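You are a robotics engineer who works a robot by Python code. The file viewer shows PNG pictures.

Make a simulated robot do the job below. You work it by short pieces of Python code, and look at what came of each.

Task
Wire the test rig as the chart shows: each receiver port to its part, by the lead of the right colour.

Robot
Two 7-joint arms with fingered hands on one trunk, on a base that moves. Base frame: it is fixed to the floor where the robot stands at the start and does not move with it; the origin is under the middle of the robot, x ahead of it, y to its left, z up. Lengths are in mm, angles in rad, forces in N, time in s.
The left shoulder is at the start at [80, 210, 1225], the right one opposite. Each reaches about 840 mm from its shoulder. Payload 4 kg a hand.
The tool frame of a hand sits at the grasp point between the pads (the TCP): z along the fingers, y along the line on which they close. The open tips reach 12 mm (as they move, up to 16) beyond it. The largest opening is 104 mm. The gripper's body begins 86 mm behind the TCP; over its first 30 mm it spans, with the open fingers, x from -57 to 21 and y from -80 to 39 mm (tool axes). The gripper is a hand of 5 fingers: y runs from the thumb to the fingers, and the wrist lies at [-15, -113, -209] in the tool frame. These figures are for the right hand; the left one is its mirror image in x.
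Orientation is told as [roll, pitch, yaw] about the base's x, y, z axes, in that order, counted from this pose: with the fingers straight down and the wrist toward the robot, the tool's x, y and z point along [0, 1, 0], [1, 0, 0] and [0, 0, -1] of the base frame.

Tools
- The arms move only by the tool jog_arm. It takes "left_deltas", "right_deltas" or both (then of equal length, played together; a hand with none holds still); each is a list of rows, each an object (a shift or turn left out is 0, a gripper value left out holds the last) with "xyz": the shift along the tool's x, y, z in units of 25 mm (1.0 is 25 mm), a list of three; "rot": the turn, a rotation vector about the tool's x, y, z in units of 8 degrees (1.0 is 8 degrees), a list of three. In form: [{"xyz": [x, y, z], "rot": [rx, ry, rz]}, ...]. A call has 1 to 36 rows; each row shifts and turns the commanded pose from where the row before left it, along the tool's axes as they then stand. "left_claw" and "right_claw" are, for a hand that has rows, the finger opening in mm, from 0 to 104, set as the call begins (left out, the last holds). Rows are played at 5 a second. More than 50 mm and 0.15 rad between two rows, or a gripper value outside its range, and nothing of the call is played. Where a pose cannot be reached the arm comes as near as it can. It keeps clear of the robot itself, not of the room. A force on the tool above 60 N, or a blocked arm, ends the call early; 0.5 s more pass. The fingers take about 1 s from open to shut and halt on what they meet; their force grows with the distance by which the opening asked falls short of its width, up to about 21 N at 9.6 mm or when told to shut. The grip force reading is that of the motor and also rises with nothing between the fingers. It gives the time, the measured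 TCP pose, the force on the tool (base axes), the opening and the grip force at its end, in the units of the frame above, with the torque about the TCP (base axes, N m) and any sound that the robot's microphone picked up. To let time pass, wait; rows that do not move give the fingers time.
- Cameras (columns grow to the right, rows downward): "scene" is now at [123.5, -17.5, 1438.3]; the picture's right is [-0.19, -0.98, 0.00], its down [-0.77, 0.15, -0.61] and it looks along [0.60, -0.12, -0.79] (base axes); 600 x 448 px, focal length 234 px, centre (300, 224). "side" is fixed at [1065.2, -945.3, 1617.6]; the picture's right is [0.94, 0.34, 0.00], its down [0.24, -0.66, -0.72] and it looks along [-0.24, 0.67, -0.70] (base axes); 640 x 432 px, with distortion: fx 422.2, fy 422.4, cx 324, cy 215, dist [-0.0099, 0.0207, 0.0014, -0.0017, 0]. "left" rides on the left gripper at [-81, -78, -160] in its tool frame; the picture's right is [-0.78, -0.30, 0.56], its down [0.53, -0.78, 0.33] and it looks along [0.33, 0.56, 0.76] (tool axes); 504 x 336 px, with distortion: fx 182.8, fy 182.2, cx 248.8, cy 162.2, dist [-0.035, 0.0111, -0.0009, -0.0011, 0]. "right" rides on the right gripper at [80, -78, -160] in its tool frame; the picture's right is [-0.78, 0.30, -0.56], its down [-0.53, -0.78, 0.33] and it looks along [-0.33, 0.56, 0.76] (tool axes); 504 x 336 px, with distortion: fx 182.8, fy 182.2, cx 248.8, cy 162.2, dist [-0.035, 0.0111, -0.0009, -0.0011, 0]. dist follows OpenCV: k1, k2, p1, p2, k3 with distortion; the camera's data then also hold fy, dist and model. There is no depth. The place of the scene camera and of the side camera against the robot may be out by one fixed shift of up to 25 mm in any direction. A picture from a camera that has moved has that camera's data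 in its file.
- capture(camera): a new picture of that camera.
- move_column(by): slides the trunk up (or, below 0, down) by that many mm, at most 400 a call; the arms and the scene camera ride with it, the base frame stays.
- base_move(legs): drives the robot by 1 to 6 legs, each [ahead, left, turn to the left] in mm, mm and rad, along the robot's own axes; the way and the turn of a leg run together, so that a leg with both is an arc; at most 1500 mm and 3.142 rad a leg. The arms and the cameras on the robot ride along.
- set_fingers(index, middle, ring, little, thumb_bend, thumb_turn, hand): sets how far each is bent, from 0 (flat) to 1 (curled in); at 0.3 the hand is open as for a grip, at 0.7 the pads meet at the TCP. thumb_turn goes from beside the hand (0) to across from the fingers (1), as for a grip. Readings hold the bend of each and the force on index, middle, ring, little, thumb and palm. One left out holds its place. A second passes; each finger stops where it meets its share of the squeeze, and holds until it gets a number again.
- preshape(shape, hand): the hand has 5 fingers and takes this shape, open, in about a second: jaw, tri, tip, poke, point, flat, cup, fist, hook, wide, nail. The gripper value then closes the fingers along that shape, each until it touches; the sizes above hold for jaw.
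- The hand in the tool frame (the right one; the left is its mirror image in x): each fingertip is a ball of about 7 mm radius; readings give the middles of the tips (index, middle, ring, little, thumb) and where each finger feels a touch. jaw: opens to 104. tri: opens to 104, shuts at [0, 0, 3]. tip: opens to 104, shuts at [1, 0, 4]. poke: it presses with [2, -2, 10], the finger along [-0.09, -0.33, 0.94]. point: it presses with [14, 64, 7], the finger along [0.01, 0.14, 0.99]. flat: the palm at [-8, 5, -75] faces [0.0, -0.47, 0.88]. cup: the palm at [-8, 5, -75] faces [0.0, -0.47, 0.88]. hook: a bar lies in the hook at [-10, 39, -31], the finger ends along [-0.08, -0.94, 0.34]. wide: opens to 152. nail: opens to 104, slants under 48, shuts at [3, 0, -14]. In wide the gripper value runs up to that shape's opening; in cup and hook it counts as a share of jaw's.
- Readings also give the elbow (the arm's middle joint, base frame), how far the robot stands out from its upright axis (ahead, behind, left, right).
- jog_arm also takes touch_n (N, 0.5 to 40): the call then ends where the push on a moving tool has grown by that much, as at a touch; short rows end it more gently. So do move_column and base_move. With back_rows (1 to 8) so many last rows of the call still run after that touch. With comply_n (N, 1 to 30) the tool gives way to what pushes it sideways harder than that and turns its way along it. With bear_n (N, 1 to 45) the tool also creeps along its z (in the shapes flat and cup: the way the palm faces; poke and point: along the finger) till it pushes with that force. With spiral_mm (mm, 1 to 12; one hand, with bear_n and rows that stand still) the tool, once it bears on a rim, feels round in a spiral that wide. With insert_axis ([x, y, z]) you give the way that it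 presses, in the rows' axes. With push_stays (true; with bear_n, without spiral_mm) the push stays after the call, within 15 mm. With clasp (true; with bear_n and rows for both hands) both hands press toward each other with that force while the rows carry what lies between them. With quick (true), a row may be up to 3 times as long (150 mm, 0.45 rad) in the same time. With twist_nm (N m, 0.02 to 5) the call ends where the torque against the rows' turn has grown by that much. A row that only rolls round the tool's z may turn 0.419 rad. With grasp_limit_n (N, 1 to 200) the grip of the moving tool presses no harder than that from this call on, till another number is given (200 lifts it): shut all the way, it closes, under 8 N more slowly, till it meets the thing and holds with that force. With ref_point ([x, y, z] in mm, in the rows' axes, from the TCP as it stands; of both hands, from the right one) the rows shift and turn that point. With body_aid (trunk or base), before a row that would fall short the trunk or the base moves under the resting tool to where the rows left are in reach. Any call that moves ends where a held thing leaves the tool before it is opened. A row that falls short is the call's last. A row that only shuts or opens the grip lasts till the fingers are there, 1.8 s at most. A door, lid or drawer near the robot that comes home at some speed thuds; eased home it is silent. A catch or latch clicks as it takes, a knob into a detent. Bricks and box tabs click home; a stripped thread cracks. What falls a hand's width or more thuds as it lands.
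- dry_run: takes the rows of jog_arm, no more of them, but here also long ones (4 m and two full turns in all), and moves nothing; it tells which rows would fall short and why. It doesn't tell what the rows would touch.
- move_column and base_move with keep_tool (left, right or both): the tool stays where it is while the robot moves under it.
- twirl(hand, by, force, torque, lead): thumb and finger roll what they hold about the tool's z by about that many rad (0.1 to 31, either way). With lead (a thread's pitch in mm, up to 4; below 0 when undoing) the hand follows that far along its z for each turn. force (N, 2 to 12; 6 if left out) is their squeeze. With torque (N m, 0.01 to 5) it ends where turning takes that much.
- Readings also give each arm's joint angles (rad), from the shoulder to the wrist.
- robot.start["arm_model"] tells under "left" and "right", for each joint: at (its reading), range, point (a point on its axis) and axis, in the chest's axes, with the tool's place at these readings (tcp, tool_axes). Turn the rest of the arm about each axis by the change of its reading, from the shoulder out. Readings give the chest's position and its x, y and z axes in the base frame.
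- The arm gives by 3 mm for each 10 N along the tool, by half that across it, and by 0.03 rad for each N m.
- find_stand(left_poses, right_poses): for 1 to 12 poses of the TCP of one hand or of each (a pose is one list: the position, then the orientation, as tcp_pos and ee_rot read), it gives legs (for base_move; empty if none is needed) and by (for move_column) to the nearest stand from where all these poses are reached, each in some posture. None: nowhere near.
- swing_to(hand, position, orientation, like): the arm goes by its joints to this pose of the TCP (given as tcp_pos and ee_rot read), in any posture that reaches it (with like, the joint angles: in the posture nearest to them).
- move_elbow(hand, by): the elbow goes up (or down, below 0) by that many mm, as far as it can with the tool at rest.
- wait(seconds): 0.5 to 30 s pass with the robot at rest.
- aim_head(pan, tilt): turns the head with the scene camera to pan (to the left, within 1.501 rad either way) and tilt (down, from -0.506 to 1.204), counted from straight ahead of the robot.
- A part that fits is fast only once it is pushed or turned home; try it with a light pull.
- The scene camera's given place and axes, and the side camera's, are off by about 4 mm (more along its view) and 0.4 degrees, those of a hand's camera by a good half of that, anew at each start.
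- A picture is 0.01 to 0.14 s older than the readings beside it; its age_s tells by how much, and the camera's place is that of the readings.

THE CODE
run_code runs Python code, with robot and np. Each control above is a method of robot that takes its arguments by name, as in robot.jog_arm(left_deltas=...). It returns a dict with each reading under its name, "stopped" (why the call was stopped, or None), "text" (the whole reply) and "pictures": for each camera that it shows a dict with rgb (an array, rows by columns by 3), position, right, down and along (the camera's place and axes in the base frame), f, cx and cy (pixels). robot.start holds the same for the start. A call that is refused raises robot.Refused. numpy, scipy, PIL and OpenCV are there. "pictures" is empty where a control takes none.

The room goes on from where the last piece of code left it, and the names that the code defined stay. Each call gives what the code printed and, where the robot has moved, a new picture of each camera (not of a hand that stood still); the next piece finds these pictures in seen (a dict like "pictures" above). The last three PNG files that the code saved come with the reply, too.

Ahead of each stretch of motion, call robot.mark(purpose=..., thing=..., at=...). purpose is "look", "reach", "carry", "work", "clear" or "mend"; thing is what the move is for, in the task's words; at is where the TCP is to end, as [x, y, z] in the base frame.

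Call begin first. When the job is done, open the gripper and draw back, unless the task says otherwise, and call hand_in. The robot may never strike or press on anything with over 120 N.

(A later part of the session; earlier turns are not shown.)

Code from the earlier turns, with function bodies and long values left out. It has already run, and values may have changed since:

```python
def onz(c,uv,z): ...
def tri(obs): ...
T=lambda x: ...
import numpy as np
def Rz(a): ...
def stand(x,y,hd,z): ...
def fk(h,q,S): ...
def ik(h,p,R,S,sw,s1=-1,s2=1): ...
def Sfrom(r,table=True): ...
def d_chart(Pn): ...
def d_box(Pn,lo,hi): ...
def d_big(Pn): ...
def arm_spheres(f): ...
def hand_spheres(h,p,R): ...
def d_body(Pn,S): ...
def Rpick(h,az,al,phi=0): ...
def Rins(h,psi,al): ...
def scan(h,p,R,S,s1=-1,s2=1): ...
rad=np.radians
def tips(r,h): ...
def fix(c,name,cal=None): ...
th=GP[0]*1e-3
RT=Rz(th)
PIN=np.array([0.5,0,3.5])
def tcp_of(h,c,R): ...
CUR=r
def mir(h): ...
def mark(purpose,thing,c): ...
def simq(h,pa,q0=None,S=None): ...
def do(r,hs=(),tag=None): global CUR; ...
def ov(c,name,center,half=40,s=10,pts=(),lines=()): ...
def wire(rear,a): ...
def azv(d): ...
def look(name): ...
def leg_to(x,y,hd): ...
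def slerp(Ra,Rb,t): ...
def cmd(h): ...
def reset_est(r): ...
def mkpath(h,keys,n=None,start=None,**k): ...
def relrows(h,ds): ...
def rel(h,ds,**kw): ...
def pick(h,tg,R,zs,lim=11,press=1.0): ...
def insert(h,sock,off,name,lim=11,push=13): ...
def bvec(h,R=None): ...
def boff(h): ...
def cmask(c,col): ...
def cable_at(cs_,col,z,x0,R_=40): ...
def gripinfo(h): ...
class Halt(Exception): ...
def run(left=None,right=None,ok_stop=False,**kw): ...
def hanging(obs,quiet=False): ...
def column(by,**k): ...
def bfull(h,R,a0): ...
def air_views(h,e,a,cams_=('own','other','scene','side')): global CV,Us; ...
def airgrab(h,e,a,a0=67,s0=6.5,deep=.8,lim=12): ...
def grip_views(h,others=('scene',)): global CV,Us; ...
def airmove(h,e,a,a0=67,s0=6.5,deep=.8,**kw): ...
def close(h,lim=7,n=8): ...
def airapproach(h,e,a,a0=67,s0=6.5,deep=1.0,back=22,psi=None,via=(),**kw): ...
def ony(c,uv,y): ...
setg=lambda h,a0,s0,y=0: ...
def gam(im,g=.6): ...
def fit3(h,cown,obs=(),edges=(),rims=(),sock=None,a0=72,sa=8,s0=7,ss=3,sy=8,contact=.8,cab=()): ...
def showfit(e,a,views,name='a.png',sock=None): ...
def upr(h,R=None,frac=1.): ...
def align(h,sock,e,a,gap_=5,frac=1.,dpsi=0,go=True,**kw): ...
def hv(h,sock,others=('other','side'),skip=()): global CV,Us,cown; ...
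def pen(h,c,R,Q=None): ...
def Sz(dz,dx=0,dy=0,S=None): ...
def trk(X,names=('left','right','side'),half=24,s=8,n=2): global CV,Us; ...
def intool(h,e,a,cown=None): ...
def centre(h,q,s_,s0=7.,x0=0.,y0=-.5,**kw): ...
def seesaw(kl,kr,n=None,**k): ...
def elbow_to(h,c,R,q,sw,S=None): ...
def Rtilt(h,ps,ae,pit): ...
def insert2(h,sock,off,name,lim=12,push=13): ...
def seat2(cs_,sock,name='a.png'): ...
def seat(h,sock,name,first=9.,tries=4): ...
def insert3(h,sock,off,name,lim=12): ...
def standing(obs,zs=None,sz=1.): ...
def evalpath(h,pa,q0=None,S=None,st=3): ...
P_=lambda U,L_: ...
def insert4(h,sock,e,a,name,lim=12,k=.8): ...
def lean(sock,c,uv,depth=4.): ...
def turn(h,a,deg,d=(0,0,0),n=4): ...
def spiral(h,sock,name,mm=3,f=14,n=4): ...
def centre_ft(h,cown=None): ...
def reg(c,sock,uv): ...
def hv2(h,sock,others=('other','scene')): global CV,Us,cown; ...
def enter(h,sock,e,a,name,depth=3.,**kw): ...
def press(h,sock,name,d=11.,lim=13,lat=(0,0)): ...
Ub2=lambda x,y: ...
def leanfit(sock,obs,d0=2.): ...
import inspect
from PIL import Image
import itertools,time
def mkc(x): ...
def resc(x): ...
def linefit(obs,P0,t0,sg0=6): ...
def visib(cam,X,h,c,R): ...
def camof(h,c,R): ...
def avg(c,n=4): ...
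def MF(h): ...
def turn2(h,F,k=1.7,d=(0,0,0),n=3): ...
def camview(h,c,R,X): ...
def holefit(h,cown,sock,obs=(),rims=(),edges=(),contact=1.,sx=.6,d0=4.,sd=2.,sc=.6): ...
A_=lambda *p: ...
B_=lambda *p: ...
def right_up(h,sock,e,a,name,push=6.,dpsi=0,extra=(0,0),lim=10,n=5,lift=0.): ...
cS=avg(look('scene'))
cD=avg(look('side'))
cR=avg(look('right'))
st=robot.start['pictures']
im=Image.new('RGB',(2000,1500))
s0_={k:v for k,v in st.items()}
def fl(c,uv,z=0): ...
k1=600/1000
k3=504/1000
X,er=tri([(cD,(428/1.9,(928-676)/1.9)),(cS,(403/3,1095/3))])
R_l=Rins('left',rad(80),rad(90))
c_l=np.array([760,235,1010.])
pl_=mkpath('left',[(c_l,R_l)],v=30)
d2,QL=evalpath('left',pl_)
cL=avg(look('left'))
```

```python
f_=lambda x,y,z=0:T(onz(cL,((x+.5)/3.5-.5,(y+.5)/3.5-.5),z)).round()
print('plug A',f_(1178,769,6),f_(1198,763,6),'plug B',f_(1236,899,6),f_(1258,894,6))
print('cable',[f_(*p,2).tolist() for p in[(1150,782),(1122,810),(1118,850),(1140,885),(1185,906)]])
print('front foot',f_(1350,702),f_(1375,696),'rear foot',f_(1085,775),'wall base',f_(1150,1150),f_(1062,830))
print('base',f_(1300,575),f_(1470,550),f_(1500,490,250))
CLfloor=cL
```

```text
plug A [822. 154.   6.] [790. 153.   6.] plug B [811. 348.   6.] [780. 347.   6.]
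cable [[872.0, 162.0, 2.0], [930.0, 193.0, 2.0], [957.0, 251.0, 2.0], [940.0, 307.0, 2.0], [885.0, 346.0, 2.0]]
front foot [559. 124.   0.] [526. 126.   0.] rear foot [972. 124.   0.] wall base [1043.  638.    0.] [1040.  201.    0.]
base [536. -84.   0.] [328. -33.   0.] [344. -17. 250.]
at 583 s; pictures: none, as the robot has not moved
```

```python
def Sat(x,y,hd,z): 
    Rr=Rz(rad(hd));return (np.array([x,y,z])+Rr@np.array([6,2,0.]),Rr)
print(Sfrom(CUR)[0],T(np.r_[CUR['robot x, y, heading'][:2],0]))
BIN=np.array([[310,495],[515,660],[320,910],[110,740.]])
def d_poly(Pn,poly,z1):
    xy=Pn[...,:2];dm=np.full(Pn.shape[:-1],1e9);ins=np.ones(Pn.shape[:-1],bool)
    for i in range(len(poly)):
        a_,b_=poly[i],poly[(i+1)%len(poly)];e_=b_-a_;t=np.clip(((xy-a_)@e_)/(e_@e_),0,1)
        dm=np.minimum(dm,np.linalg.norm(xy-a_-t[...,None]*e_,axis=-1));ins&=(e_[0]*(xy[...,1]-a_[1])-e_[1]*(xy[...,0]-a_[0]))>=0
    return np.hypot(np.where(ins,0,dm),np.maximum(Pn[...,2]-z1,0))
def d_room(Pn): return np.minimum(np.minimum(d_big(Pn),d_box(Pn,[500,80,0],[1000,135,770])),d_poly(Pn,BIN,340))
def allsph(h,q,S):
    f=fk(h,q,S);a_,ra=arm_spheres(f);b_,rb=hand_spheres(h,f['p'],f['R']);return np.vstack([a_,b_]),np.r_[ra,rb]
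PB=np.array([800,347,7.])
qL=np.array(CUR['left_joint angles']);S0=Sfrom(CUR)
for (bx,by,hd),be in itertools.product([(205,195,-40),(215,200,-45),(190,190,-45),(205,195,-30)],[0,10,20]):
    S1=Sat(bx,by,hd,1428);f=fk('left',qL,S1);st_=(f['p']+f['R']@(PIN*mir('left')),f['R']);Rn=Rpick('left',0,rad(be),0)
    pa=mkpath('left',[(PB+[0,0,803+50],Rn)],start=st_);Q=simq('left',pa,qL,S1)
    S2=Sat(bx,by,hd,626);pb=mkpath('left',[(PB,Rn)],start=(PB+[0,0,50],Rn));Q2=simq('left',pb,Q[-1],S2)
    cl=min((lambda P_,r_:(d_room(P_)-r_).min())(*allsph('left',Q[-1],Sat(bx,by,hd,z))) for z in np.linspace(1428,626,17))
    print((bx,by,hd),be,'start',st_[0].round(),'q',Q2[-1].round(2),'err %.1f'%np.linalg.norm(fk('left',Q2[-1],S2)['p']-tcp_of('left',PB,Rn)),'clr',int(cl))
qR=np.array(CUR['right_joint angles']);cc,R=cmd('right')
for c_p,ps,pit in itertools.product([(760,-520,1210),(740,-560,1180),(800,-480,1230)],[45,75],[0,-25,25]):
    R_p=Rtilt('right',ps,74,pit);pa=mkpath('right',[(cc+[15,-40,110],slerp(R,R_p,.3)),(np.array(c_p,float),R_p)]);d1,Q1=evalpath('right',pa)
    drv=min((lambda P_,r_:(d_room(P_)-r_).min())(*allsph('right',Q1[-1],Sat(x,y,hd,1428))) for x,y,hd in[(430,-286,0),(330,-230,-5),(230,-160,-12),(150,-60,-22),(160,80,-32),(205,195,-40)])
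    dn_=min((lambda P_,r_:(d_room(P_)-r_).min())(*allsph('right',Q1[-1],Sat(205,195,-40,z))) for z in np.linspace(1428,626,17))
    print(c_p,ps,pit,{k:d1[k] for k in('j2','jm','q6','arm','body','err')},'drive',int(drv),'down',int(dn_),Q1[-1].round(1))
```

```text
[ 436.42 -283.22 1431.  ] [ 430.07 -285.9     0.  ]
(205, 195, -40) 0 start [ 790.  380. 1009.] q [ 1.09  0.83 -2.02  0.04 -0.48  1.16  0.85] err 0.0 clr 91
(205, 195, -40) 10 start [ 790.  380. 1009.] q [ 1.39  0.87 -2.07  0.47 -0.59  0.87  0.78] err 0.0 clr 91
(205, 195, -40) 20 start [ 790.  380. 1009.] q [ 1.57  0.83 -2.04  0.64 -0.64  0.72  0.62] err 0.0 clr 91
(215, 200, -45) 0 start [ 814.  333. 1009.] q [ 1.35  0.87 -2.1   0.26 -0.53  1.07  0.87] err 0.0 clr 77
(215, 200, -45) 10 start [ 814.  333. 1009.] q [ 1.57  0.89 -2.12  0.55 -0.6   0.85  0.77] err 0.0 clr 77
(215, 200, -45) 20 start [ 814.  333. 1009.] q [ 1.75  0.84 -2.09  0.7  -0.66  0.71  0.6 ] err 0.0 clr 77
(190, 190, -45) 0 start [ 789.  323. 1009.] q [ 1.24  0.86 -2.06  0.07 -0.49  1.18  0.84] err 11.0 clr 69
(190, 190, -45) 10 start [ 789.  323. 1009.] q [ 1.43  0.87 -2.04  0.33 -0.54  0.96  0.71] err 0.0 clr 69
(190, 190, -45) 20 start [ 789.  323. 1009.] q [ 1.63  0.84 -2.02  0.54 -0.6   0.79  0.56] err 0.0 clr 69
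(205, 195, -30) 0 start [ 749.  479. 1009.] q [ 0.84  0.85 -1.99  0.07 -0.49  1.12  0.91] err 7.9 clr 127
(205, 195, -30) 10 start [ 749.  479. 1009.] q [ 1.08  0.86 -2.    0.39 -0.58  0.86  0.82] err 0.0 clr 126
(205, 195, -30) 20 start [ 749.  479. 1009.] q [ 1.27  0.82 -1.98  0.59 -0.65  0.69  0.67] err 0.0 clr 94
(760, -520, 1210) 45 0 {'j2': 1.74, 'jm': 0.2, 'q6': 0.39, 'arm': 160, 'body': 150, 'err': 0.0} drive 108 down 74 [ 1.7  1.7 -1.7  2.1  2.2 -0.9 -0.5]
(760, -520, 1210) 45 -25 {'j2': 1.93, 'jm': 0.24, 'q6': 0.4, 'arm': 159, 'body': 150, 'err': 0.0} drive 101 down 45 [ 1.3  1.9 -1.8  2.   2.1 -1.1 -0.1]
(760, -520, 1210) 45 25 {'j2': 1.62, 'jm': -0.01, 'q6': 0.18, 'arm': 159, 'body': 151, 'err': 0.0} drive 101 down 92 [ 1.9  1.6 -2.   2.   2.7 -0.8 -1.4]
(760, -520, 1210) 75 0 {'j2': 1.59, 'jm': 0.44, 'q6': 0.41, 'arm': 157, 'body': 150, 'err': 0.0} drive 107 down 50 [ 1.4  1.6 -1.7  1.9  2.2 -1.3 -0.9]
(760, -520, 1210) 75 -25 {'j2': 1.86, 'jm': 0.3, 'q6': 0.41, 'arm': 145, 'body': 150, 'err': 0.0} drive 100 down 26 [ 1.1  1.9 -1.8  1.9  2.1 -1.3 -0.5]
(760, -520, 1210) 75 25 {'j2': 1.35, 'jm': 0.27, 'q6': 0.4, 'arm': 161, 'body': 150, 'err': 0.0} drive 102 down 77 [ 1.6  1.3 -1.6  1.7  2.4 -1.4 -1.3]
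(740, -560, 1180) 45 0 {'j2': 1.71, 'jm': 0.08, 'q6': 0.39, 'arm': 161, 'body': 150, 'err': 0.0} drive 84 down 115 [ 1.8  1.6 -1.8  2.   2.2 -1.  -0.7]
(740, -560, 1180) 45 -25 {'j2': 1.89, 'jm': 0.28, 'q6': 0.4, 'arm': 159, 'body': 150, 'err': 0.0} drive 78 down 86 [ 1.4  1.9 -1.9  2.   2.1 -1.  -0.3]
(740, -560, 1180) 45 25 {'j2': 1.65, 'jm': -0.01, 'q6': 0.13, 'arm': 159, 'body': 151, 'err': 9.8} drive 86 down 125 [ 1.9  1.6 -2.1  1.9  2.9 -0.9 -1.6]
(740, -560, 1180) 75 0 {'j2': 1.56, 'jm': 0.32, 'q6': 0.41, 'arm': 157, 'body': 150, 'err': 0.0} drive 82 down 91 [ 1.5  1.6 -1.8  1.8  2.2 -1.3 -1.1]
(740, -560, 1180) 75 -25 {'j2': 1.83, 'jm': 0.33, 'q6': 0.41, 'arm': 146, 'body': 150, 'err': 0.0} drive 77 down 67 [ 1.3  1.8 -1.8  1.9  2.1 -1.2 -0.7]
(740, -560, 1180) 75 25 {'j2': 1.35, 'jm': 0.18, 'q6': 0.4, 'arm': 161, 'body': 150, 'err': 0.0} drive 88 down 118 [ 1.7  1.3 -1.7  1.6  2.4 -1.5 -1.4]
(800, -480, 1230) 45 0 {'j2': 1.75, 'jm': 0.41, 'q6': 0.39, 'arm': 160, 'body': 150, 'err': 0.0} drive 133 down 18 [ 1.4  1.7 -1.7  2.   2.1 -0.9 -0.3]
(800, -480, 1230) 45 -25 {'j2': 1.94, 'jm': 0.23, 'q6': 0.4, 'arm': 154, 'body': 150, 'err': 0.0} drive 132 down -10 [ 1.1  1.9 -1.7  1.8  2.2 -1.1 -0. ]
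(800, -480, 1230) 45 25 {'j2': 1.62, 'jm': 0.1, 'q6': 0.21, 'arm': 159, 'body': 151, 'err': 0.0} drive 127 down 35 [ 1.8  1.3 -1.7  2.1  2.2 -0.8 -0.8]
(800, -480, 1230) 75 0 {'j2': 1.61, 'jm': 0.48, 'q6': 0.41, 'arm': 152, 'body': 150, 'err': 0.0} drive 135 down -6 [ 1.2  1.6 -1.6  1.8  2.3 -1.2 -0.8]
(800, -480, 1230) 75 -25 {'j2': 1.87, 'jm': 0.3, 'q6': 0.41, 'arm': 126, 'body': 150, 'err': 0.0} drive 128 down -30 [ 0.9  1.9 -1.7  1.8  2.2 -1.3 -0.5]
(800, -480, 1230) 75 25 {'j2': 1.36, 'jm': 0.45, 'q6': 0.4, 'arm': 161, 'body': 150, 'err': 0.0} drive 130 down 21 [ 1.4  1.3 -1.6  1.7  2.4 -1.3 -1.1]
at 583 s; pictures: none, as the robot has not moved
```

```python
cc,R=cmd('right');c_p=np.array([745,-550,1195.]);R_p=Rtilt('right',70,74,10)
pa=mkpath('right',[(cc+[15,-40,110],slerp(R,R_p,.3)),(c_p,R_p)]);d1,Q1=evalpath('right',pa);print(d1);assert d1['err']<1 and d1['jm']>.15
mark('mend','red lead: arms clear for the drive to it',c_p)
r=run(right=pa)
lg=leg_to(140,-20,rad(-18));print(lg)
mark('mend','red lead on the floor',[600,380,1010])
r=do(robot.base_move(legs=[lg]),['left','right']);reset_est(r);print(r['stopped'],T(np.r_[r['robot x, y, heading'][:2],0]),np.degrees(r['robot x, y, heading'][2]-th))
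cL=avg(look('left'));cS=avg(look('scene'));cD=avg(look('side'))
Image.fromarray(cL['rgb']).resize((1764,1176),Image.LANCZOS).save('a.png');Image.fromarray(cS['rgb']).resize((1800,1344),Image.LANCZOS).save('b.png')
```

```text
{'j2': 1.48, 'jm': 0.22, 'q6': 0.4, 'arm': 161, 'body': 150, 'hcl': 110, 'err': 0.0, 'dq': 0.12}
right c [ 744.9 -550.1 1195.4] sw 80 jm 0.21 armcl 245 F [-0.2 -0.2  0. ] w 19.4 ff [0.0, 0.0]
  err {'right': [-0.1, -0.1, 0.4]}
[-328.66569153135544, 219.4778808601546, -0.3219625112200028]
left c [ 617.   372.2 1010.3] sw 84 jm 0.38 armcl 347 F [ 0.6  0.2 -0.3] w 0.2 ff [0.1, 0.0]
right c [ 354.7 -369.2 1194.6] sw 80 jm 0.22 armcl 362 F [-0.3 -0.1  0.1] w 19.4 ff [0.0, 0.0]
None [142.26 -14.49   0.  ] -18.288626846438348
at 594 s; pictures: scene, right, left, side, a.png, b.png
```

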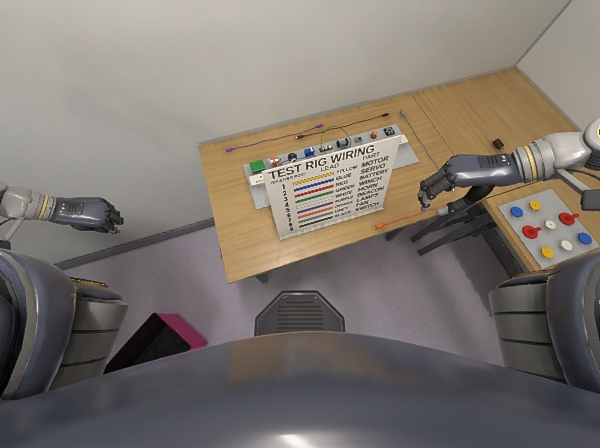

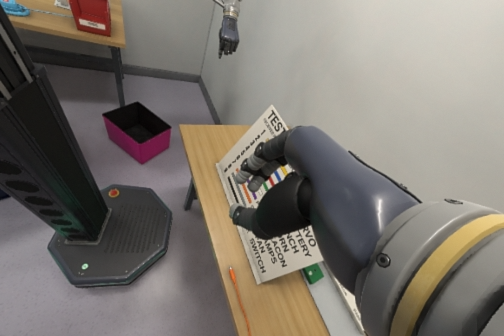

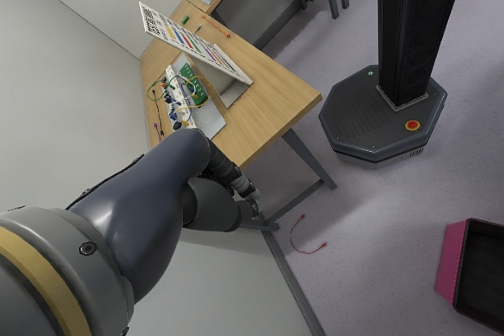

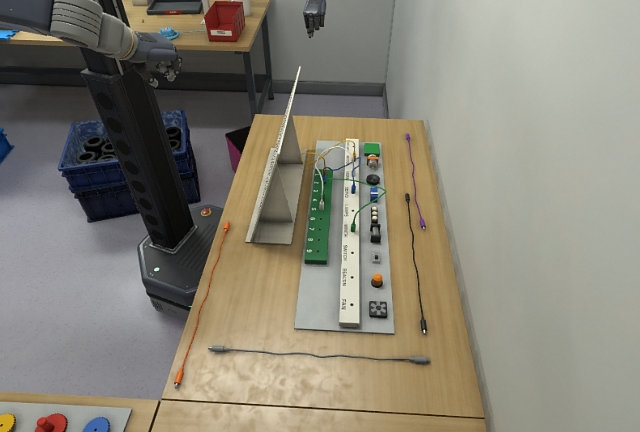

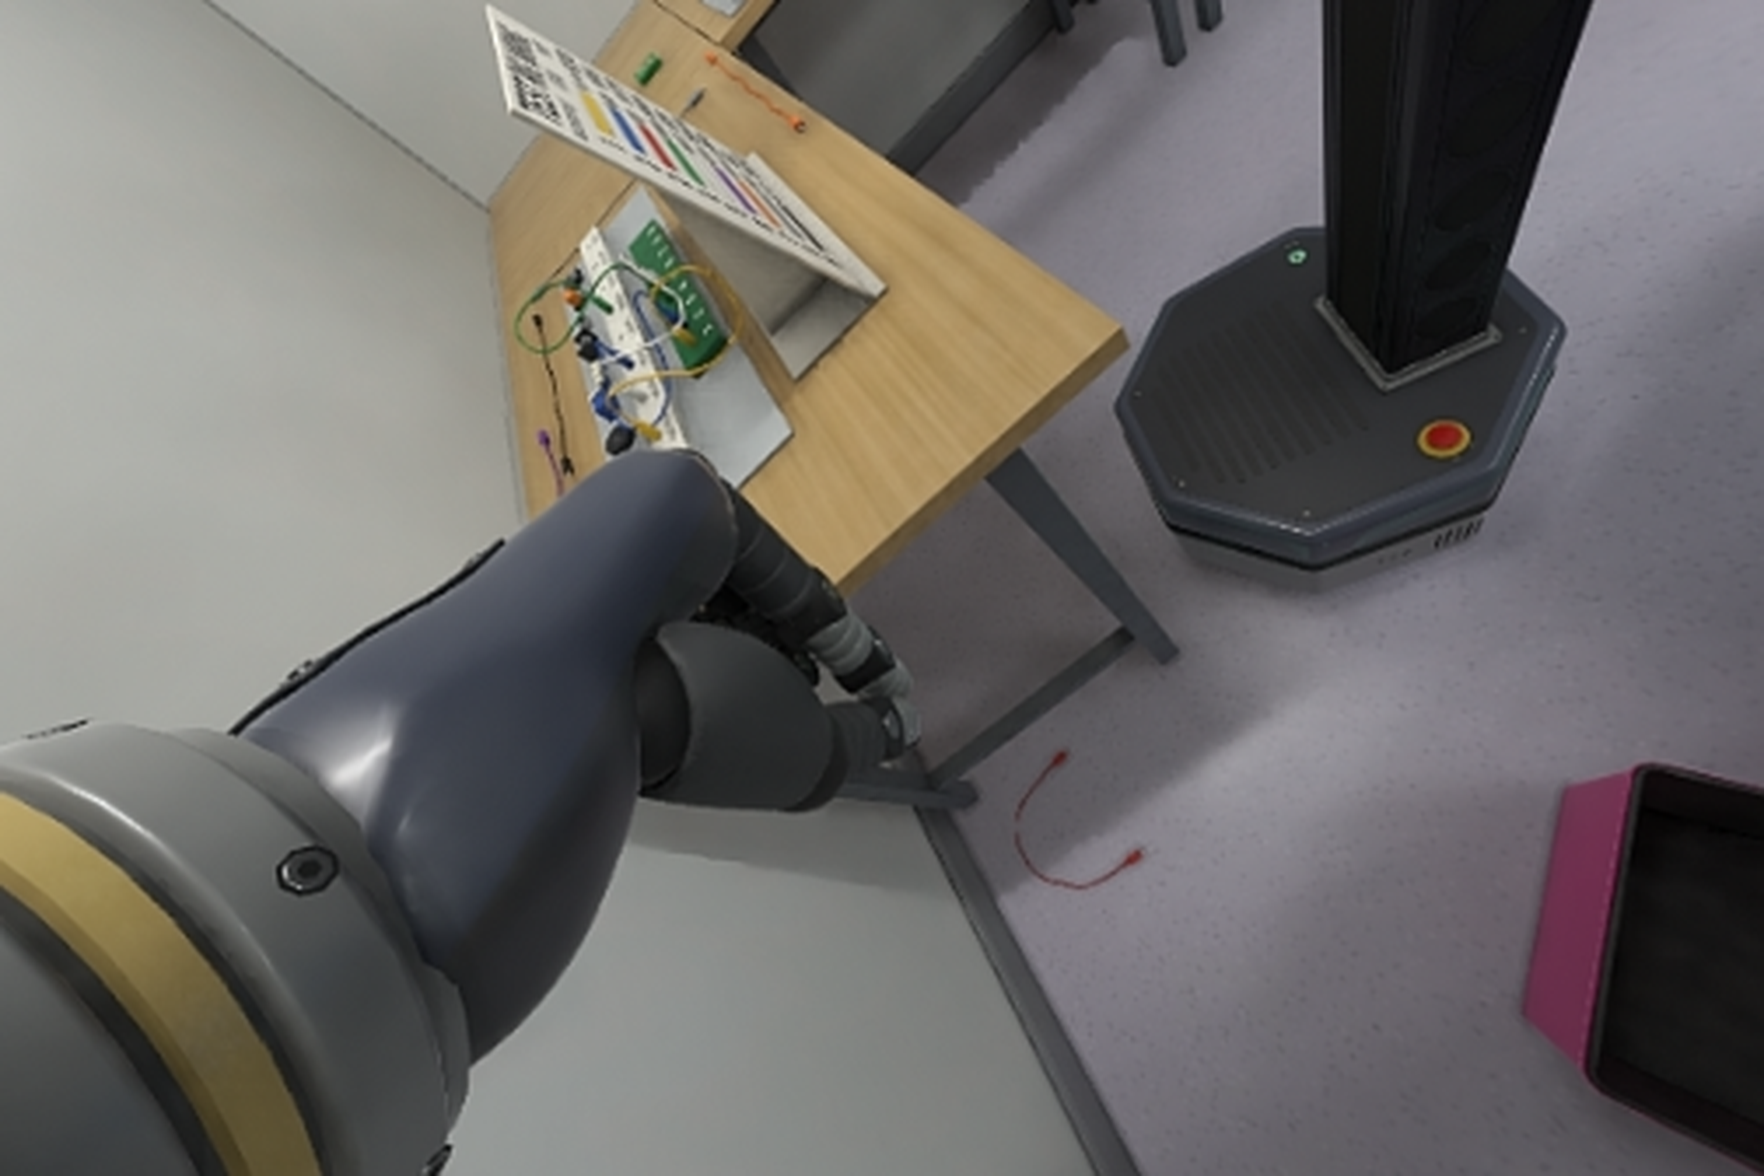

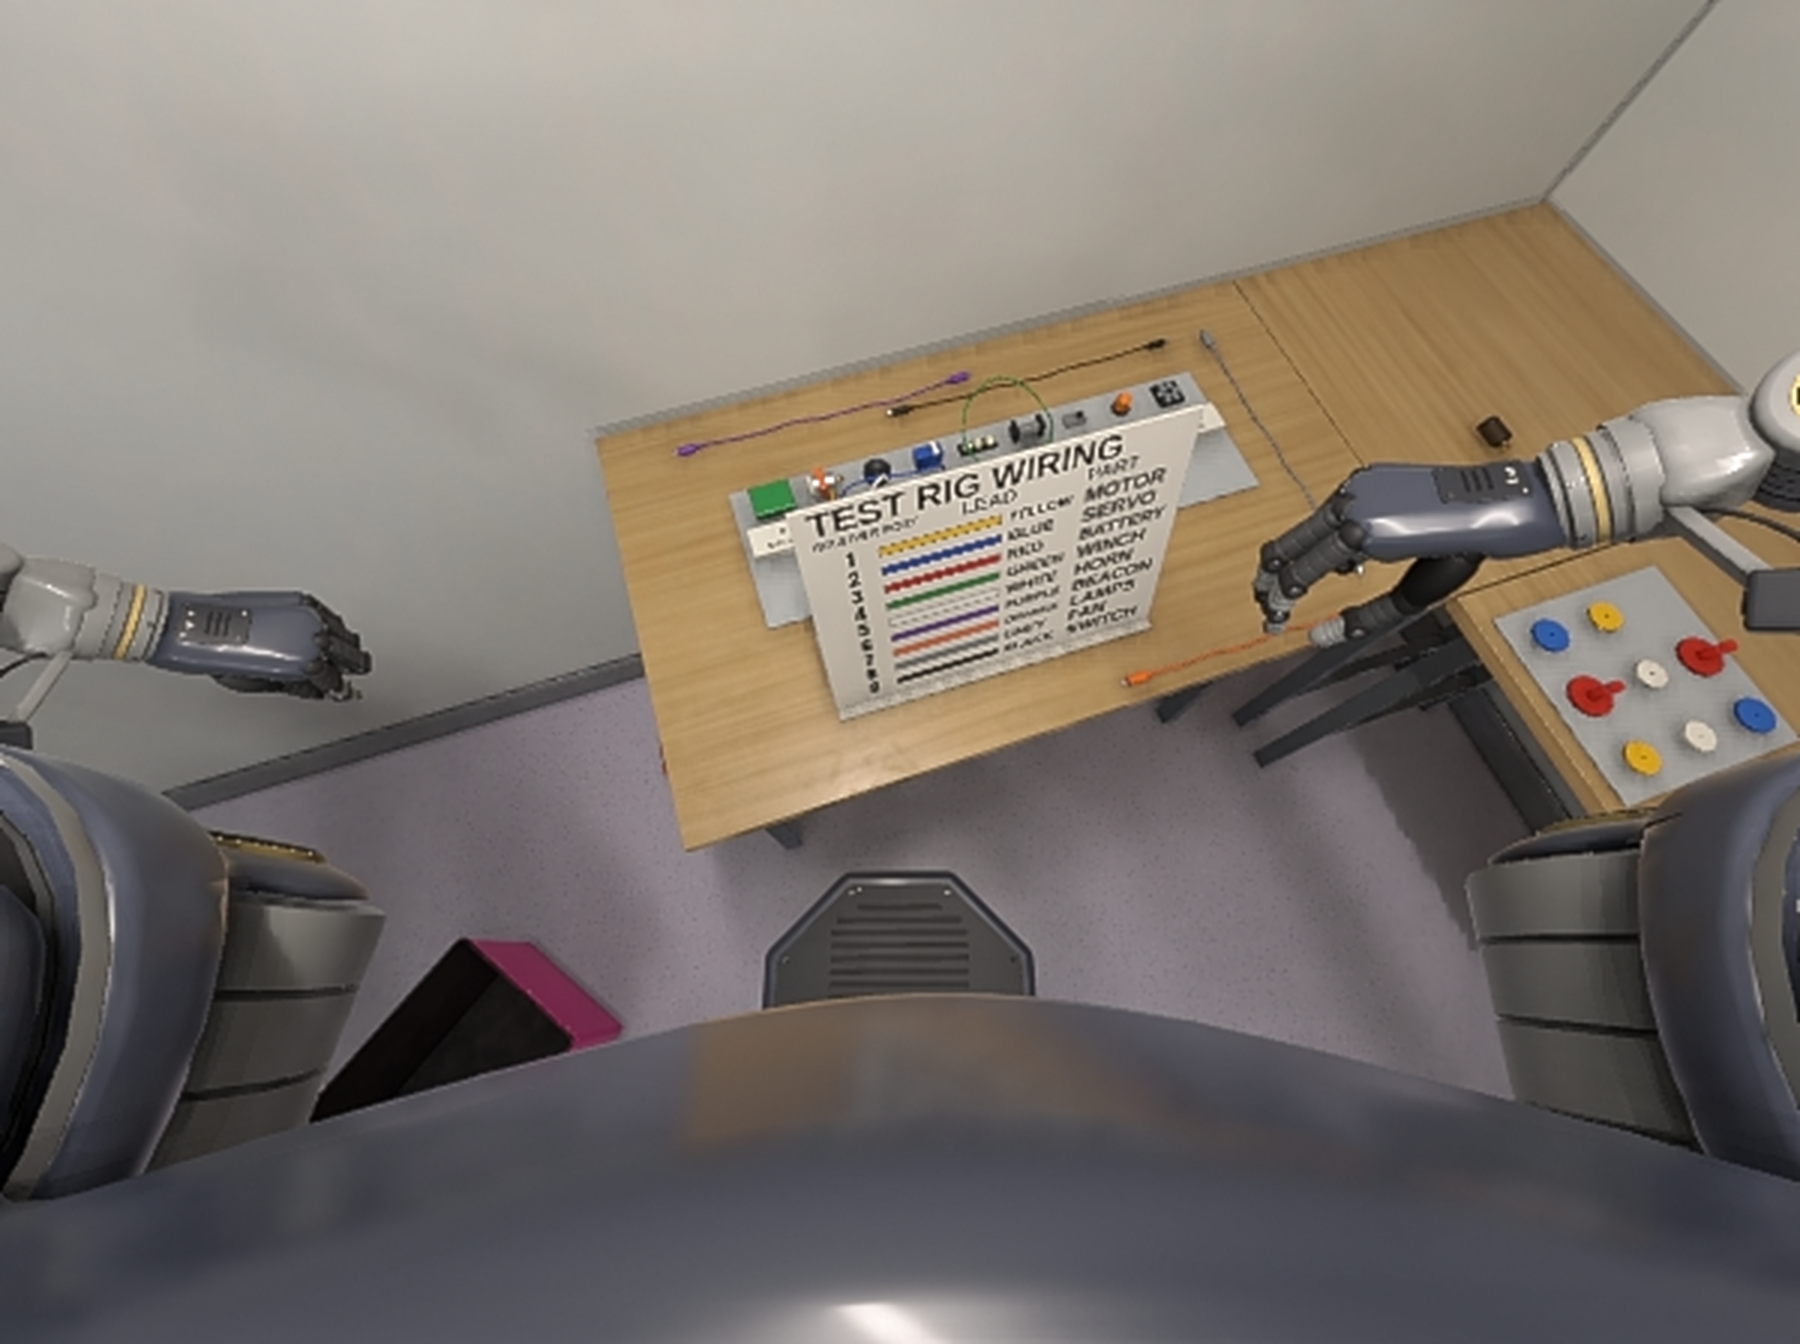

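```python
cR=avg(look('right'))
uL=lambda x,y:((x+.5)/3.5-.5,(y+.5)/3.5-.5);uS=lambda x,y:((x+.5)/3-.5,(y+.5)/3-.5)
for nm,ob in [('rim far',[(cL,uL(1590,1085)),(cS,uS(466,938))]),('rim near',[(cL,uL(1636,766)),(cS,uS(572,1044)),(cR,(139.5,144))]),('floor near',[(cL,uL(1564,787)),(cS,uS(621,1027)),(cR,(140,164))]),('floor far',[(cL,uL(1524,1012)),(cS,uS(528,942)),(cR,(169,147))]),('base FL top',[(cL,uL(1165,505)),(cS,uS(848,872))]),('foot',[(cL,uL(1178,655)),(cS,uS(790,848))]),('plugB',[(cL,uL(1133,857)),(CLfloor,uL(1247,897))])]:
    X,er=tri(ob);print(nm,T(X).round(),er)
print('rim by right cam',[T(onz(cR,p,250)).round().tolist() for p in[(102,113),(138,102),(171,127),(139.5,144)]])
S=Sfrom(CUR);c0=T(np.r_[CUR['robot x, y, heading'][:2],0])
for z in(200,240): print(z,[(S[1].T@(T(onz(cS,uS(*p),z))-c0)).round().tolist() for p in[(848,872),(950,872),(766,955),(1033,955)]])
print('base by left cam',[(S[1].T@(T(onz(cL,uL(*p),200))-c0)).round().tolist() for p in[(1116,405),(1165,515),(1315,555),(1495,490),(1566,325)]])
print('plugB',T(onz(cL,uL(1126,861),6)).round(),T(onz(cL,uL(1140,854),6)).round())
```

```text
rim far [520. 715. 221.] [0.4, 0.4]
rim near [284. 539. 252.] [6.4, 5.8, 1.6]
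floor near [284. 543.   8.] [7.8, 0.7, 7.8]
floor far [512. 699.  20.] [0.3, 2.7, 2.5]
base FL top [406.   3. 228.] [2.1, 2.1]
foot [532. 121. -26.] [1.2, 1.2]
plugB [793. 347.  22.] [0.5, 0.5]
rim by right cam [[71.0, 852.0, 250.0], [307.0, 1004.0, 250.0], [518.0, 713.0, 250.0], [285.0, 543.0, 250.0]]
200 [[250.0, 100.0, 200.0], [249.0, -101.0, 200.0], [98.0, 251.0, 200.0], [97.0, -254.0, 200.0]]
240 [[246.0, 97.0, 240.0], [245.0, -98.0, 240.0], [99.0, 244.0, 240.0], [97.0, -247.0, 240.0]]
base by left cam [[244.0, -129.0, 200.0], [249.0, 100.0, 200.0], [102.0, 244.0, 200.0], [-100.0, 247.0, 200.0], [-262.0, 80.0, 200.0]]
plugB [809. 345.   6.] [784. 347.   6.]
at 597 s; pictures: none, as the robot has not moved
```

```python
BIN=np.array([[284,541],[519,714],[307,1004],[71,852.]])
lg=leg_to(222,208,rad(-40));print(lg)
mark('mend','red lead on the floor',[800,347,870])
r=do(robot.base_move(legs=[lg]),['left']);reset_est(r);print(r['stopped'],T(np.r_[r['robot x, y, heading'][:2],0]),np.degrees(r['robot x, y, heading'][2]-th),Sfrom(r)[0])
assert not r['stopped']
do(robot.preshape(shape='nail',hand='left'),[])
Rn=Rpick('left',rad(-3),rad(8),0);c_l=np.array([798,347,880.])
pl_=mkpath('left',[(c_l,Rn)],v=24);d2,QL=evalpath('left',pl_);print(d2,QL[-1].round(2));assert d2['err']<1
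r=run(left=pl_,left_claw=24);gripinfo('left');print(r['left_fingertips'])
S=Sfrom(CUR)
for h in('left','right'): print(h,[int((lambda P_,r_:(d_room(P_)-r_).min())(*allsph(h,np.array(CUR[h+'_joint angles']),Sz(-dz)))) for dz in range(0,801,100)])
print('table corner in chest frame',(S[1].T@(np.array([425,152,801])-S[0])).round(),CUR['trunk travel left (down, up)'])
```

```text
[-38.939798213946034, 234.56085265937412, -0.37893494665875527]
left c [ 809.2  388.7 1010.3] sw 84 jm 0.38 armcl 124 F [ 0.  -0.2  0.2] w 0.2 ff [0.1, 0.0]
None [224.56 204.27   0.  ] -40.175614620435795 [ 226.08  205.17 1431.2 ]
{'j2': 1.38, 'jm': 0.31, 'q6': 0.79, 'arm': 125, 'body': 202, 'hcl': 141, 'err': 0.0, 'dq': 0.1} [ 1.56  1.09 -2.21  0.9  -0.67  0.79  1.  ]
left c [796.9 347.1 879. ] sw 60 jm 0.3 armcl 210 F [-0.6 -0.   0.1] w 24.4 ff [0.0, 0.0]
  err {'left': [-1.1, 0.1, -1.0]}
  tips [[-2.5, 17.6, -14.7], [8.1, -4.5, -46.9], [-1.7, -19.8, -16.1]] touch None [0.0, 0.1, 0.0, 0.1, 0.0, 0.0]
[[-2.5, 17.6, -14.7], [8.1, -4.5, -46.9], [25.4, -5.5, -54.8], [35.9, -7.6, -61.5], [-1.7, -19.8, -16.1]]
left [184, 152, 155, 169, 169, 145, 103, 102, 134]
right [319, 284, 226, 151, 101, 84, 117, 188, 235]
table corner in chest frame [ 186.   90. -630.] [-806.0, 34.0]
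at 603 s; pictures: scene, right, left, side
```

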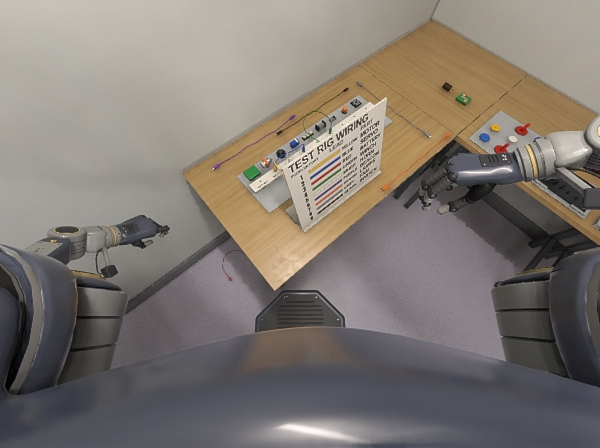

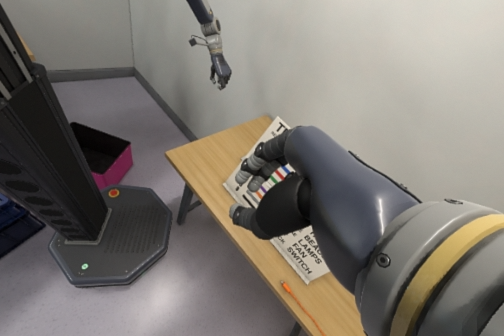

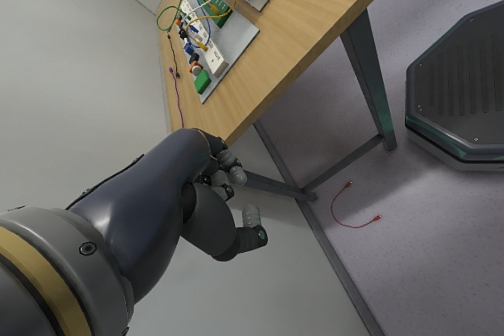

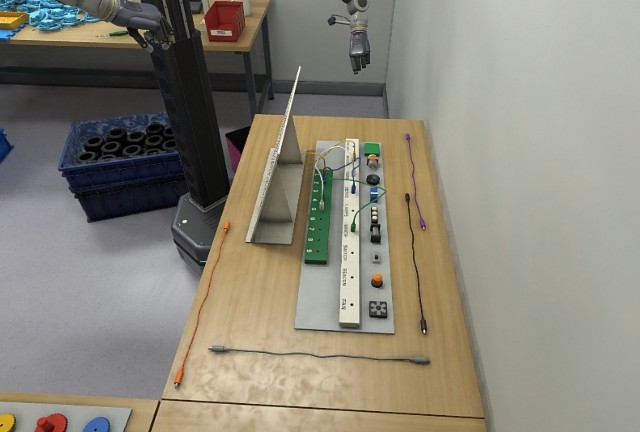

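```python
mark('mend','red lead on the floor',[798,347,20])
r=column(-400);print(r['stopped'])
cD=avg(look('side'));S=Sfrom(CUR)
L_=[[S[0]+S[1]@np.array([x,y,z]) for x,y,z in[(186,90,300),(186,90,-300)]],[S[0]+S[1]@np.array([x,y,z]) for x,y,z in[(120,0,300),(120,0,-200)]]]
ov(cD,'a.png',S[0]+[60,0,0],100,8,lines=L_,pts=[[425,152,801]]);
```

```text
left c [796.  347.5 479.2] sw 60 jm 0.3 armcl 211 F [ 0.5 -0.6 -1.2] w 24.4 ff [0.0, 0.0]
right c [ 287.5 -200.4  795.4] sw 79 jm 0.22 armcl 243 F [ 0.1 -0.   0. ] w 19.4 ff [0.0, 0.0]
trunk [ 224.2  204.2 1033. ]
None
at 608 s; pictures: scene, right, left, side, a.png
```

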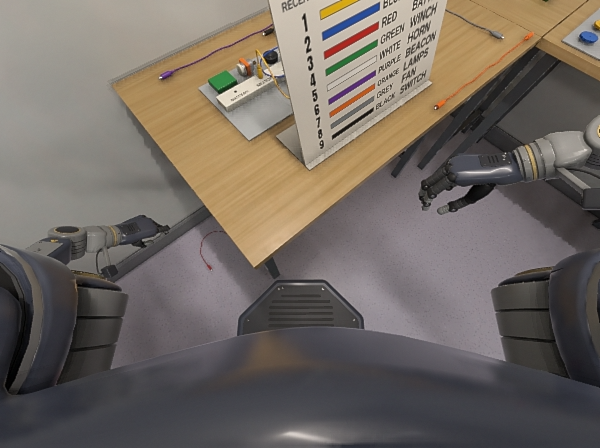

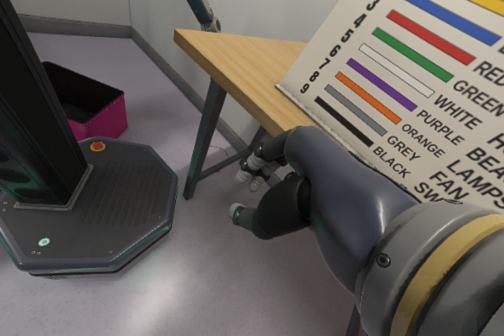

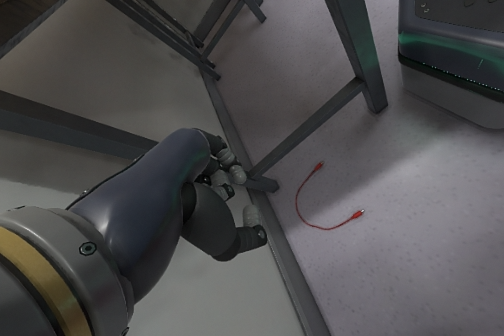

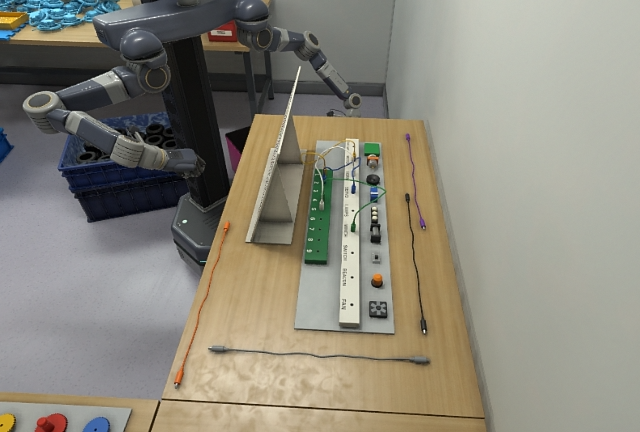

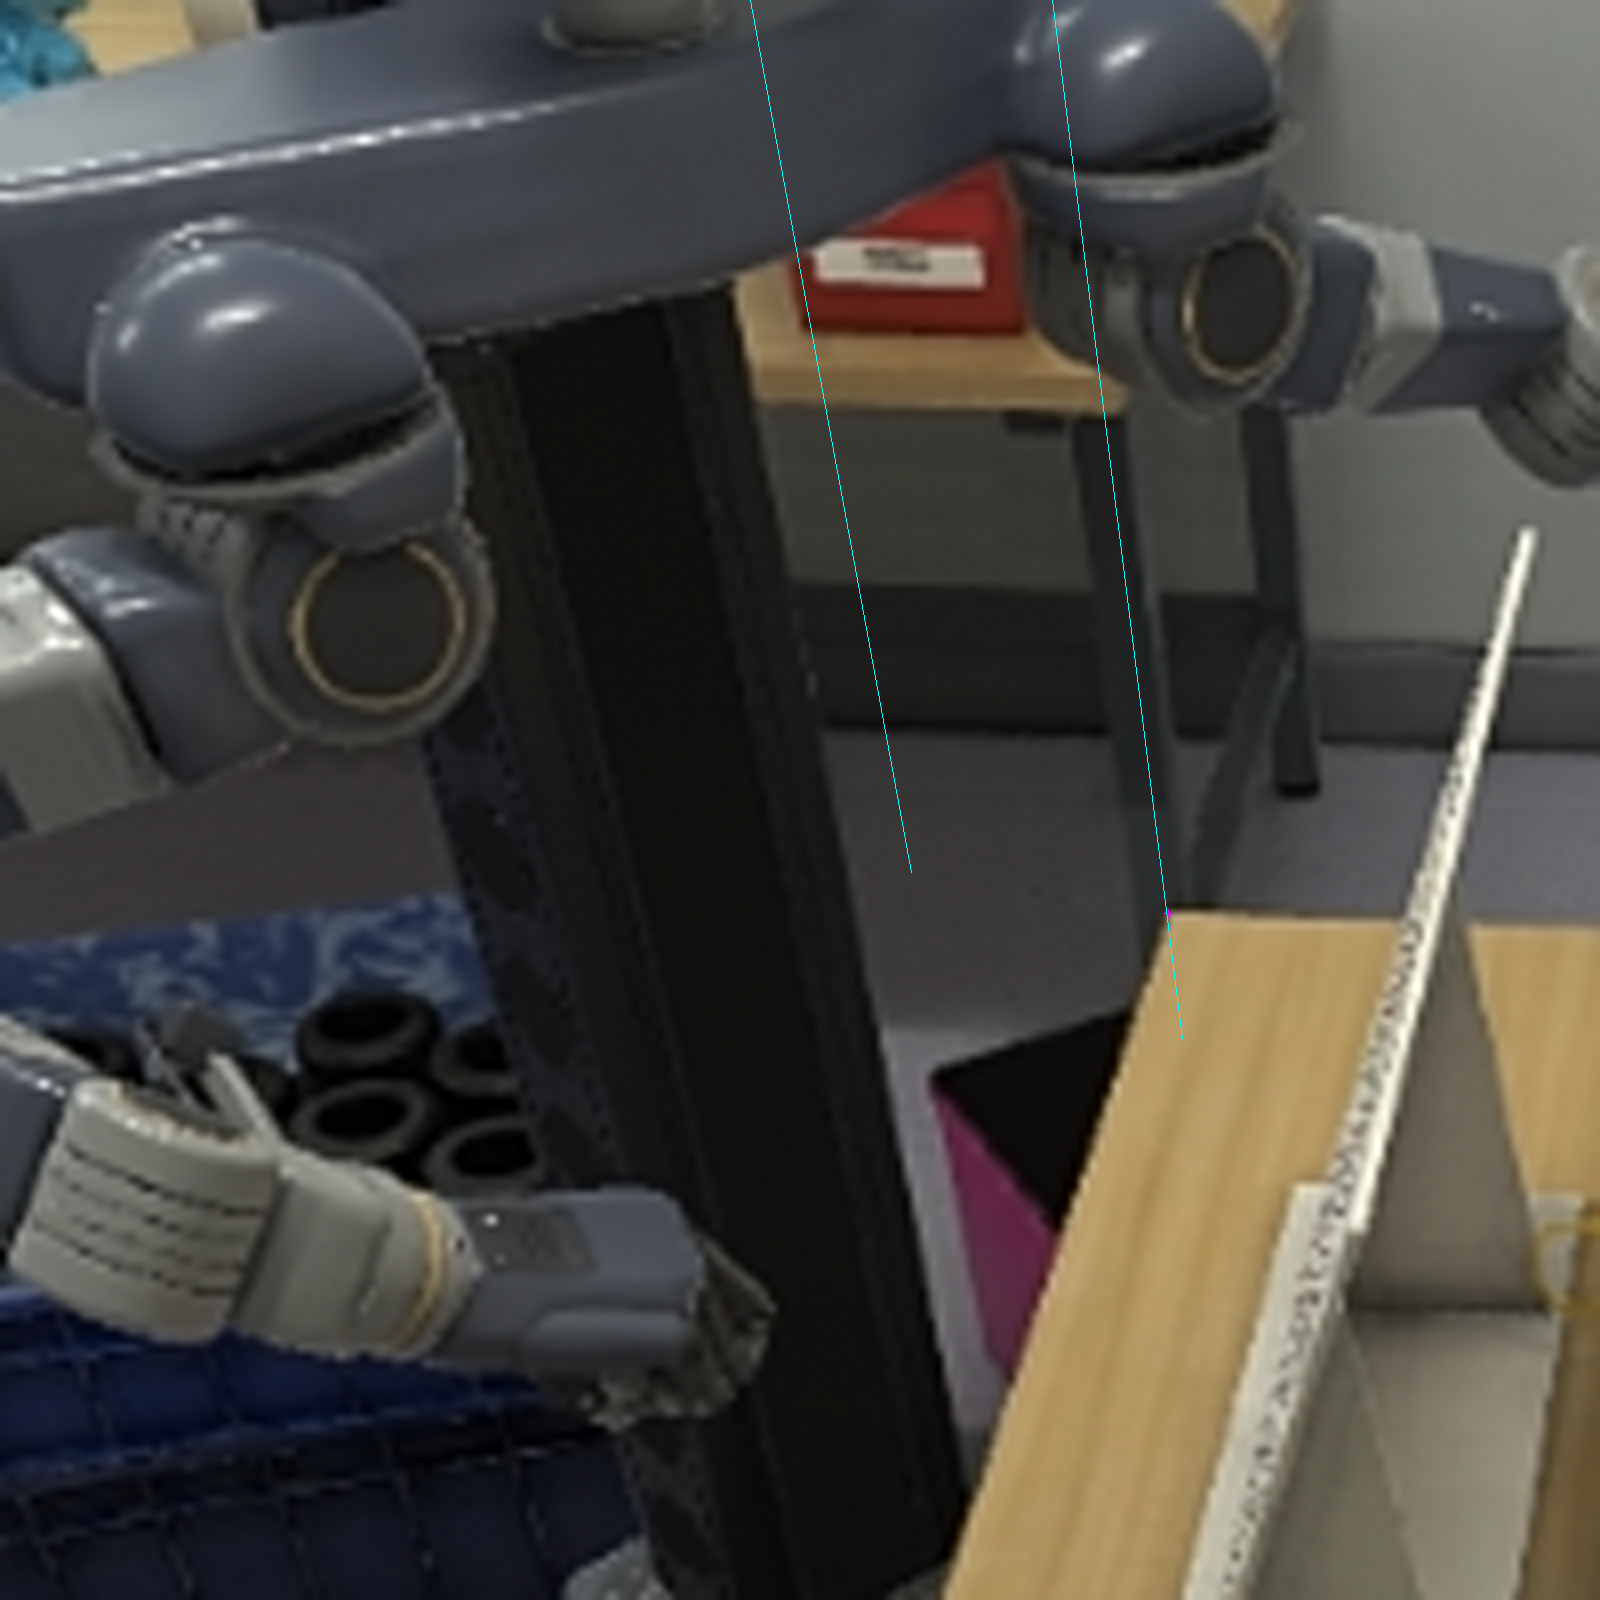

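```python
r=column(-400);print(r['stopped'],r['trunk travel left (down, up)'])
cL=avg(look('left'));cS=avg(look('scene'));cR=avg(look('right'))
eB=np.array([809,346,5.8]);azB=178
o=[ov(c_,None,eB+[-12,0,10],hf,s,lines=wire(eB,azv(azB)),pts=T(tips(CUR,'left'))[[0,4]]) for c_,hf,s in((cL,40,8),(cS,16,20),(cR,16,20))];Us=[x[1] for x in o]
Image.fromarray(np.hstack([gam(x[0],.75) for x in o])).save('a.png')
```

```text
left c [796.5 348.5  81.1] sw 60 jm 0.3 armcl 144 F [-0.3 -0.2 -0.3] w 24.4 ff [0.0, 0.1]
right c [ 288.3 -199.8  396.3] sw 79 jm 0.22 armcl 236 F [-0.4 -0.1 -0.3] w 19.4 ff [0.0, 0.0]
trunk [224.  204.  632.6]
None [-6.0, 834.0]
at 614 s; pictures: scene, right, left, side, a.png
```

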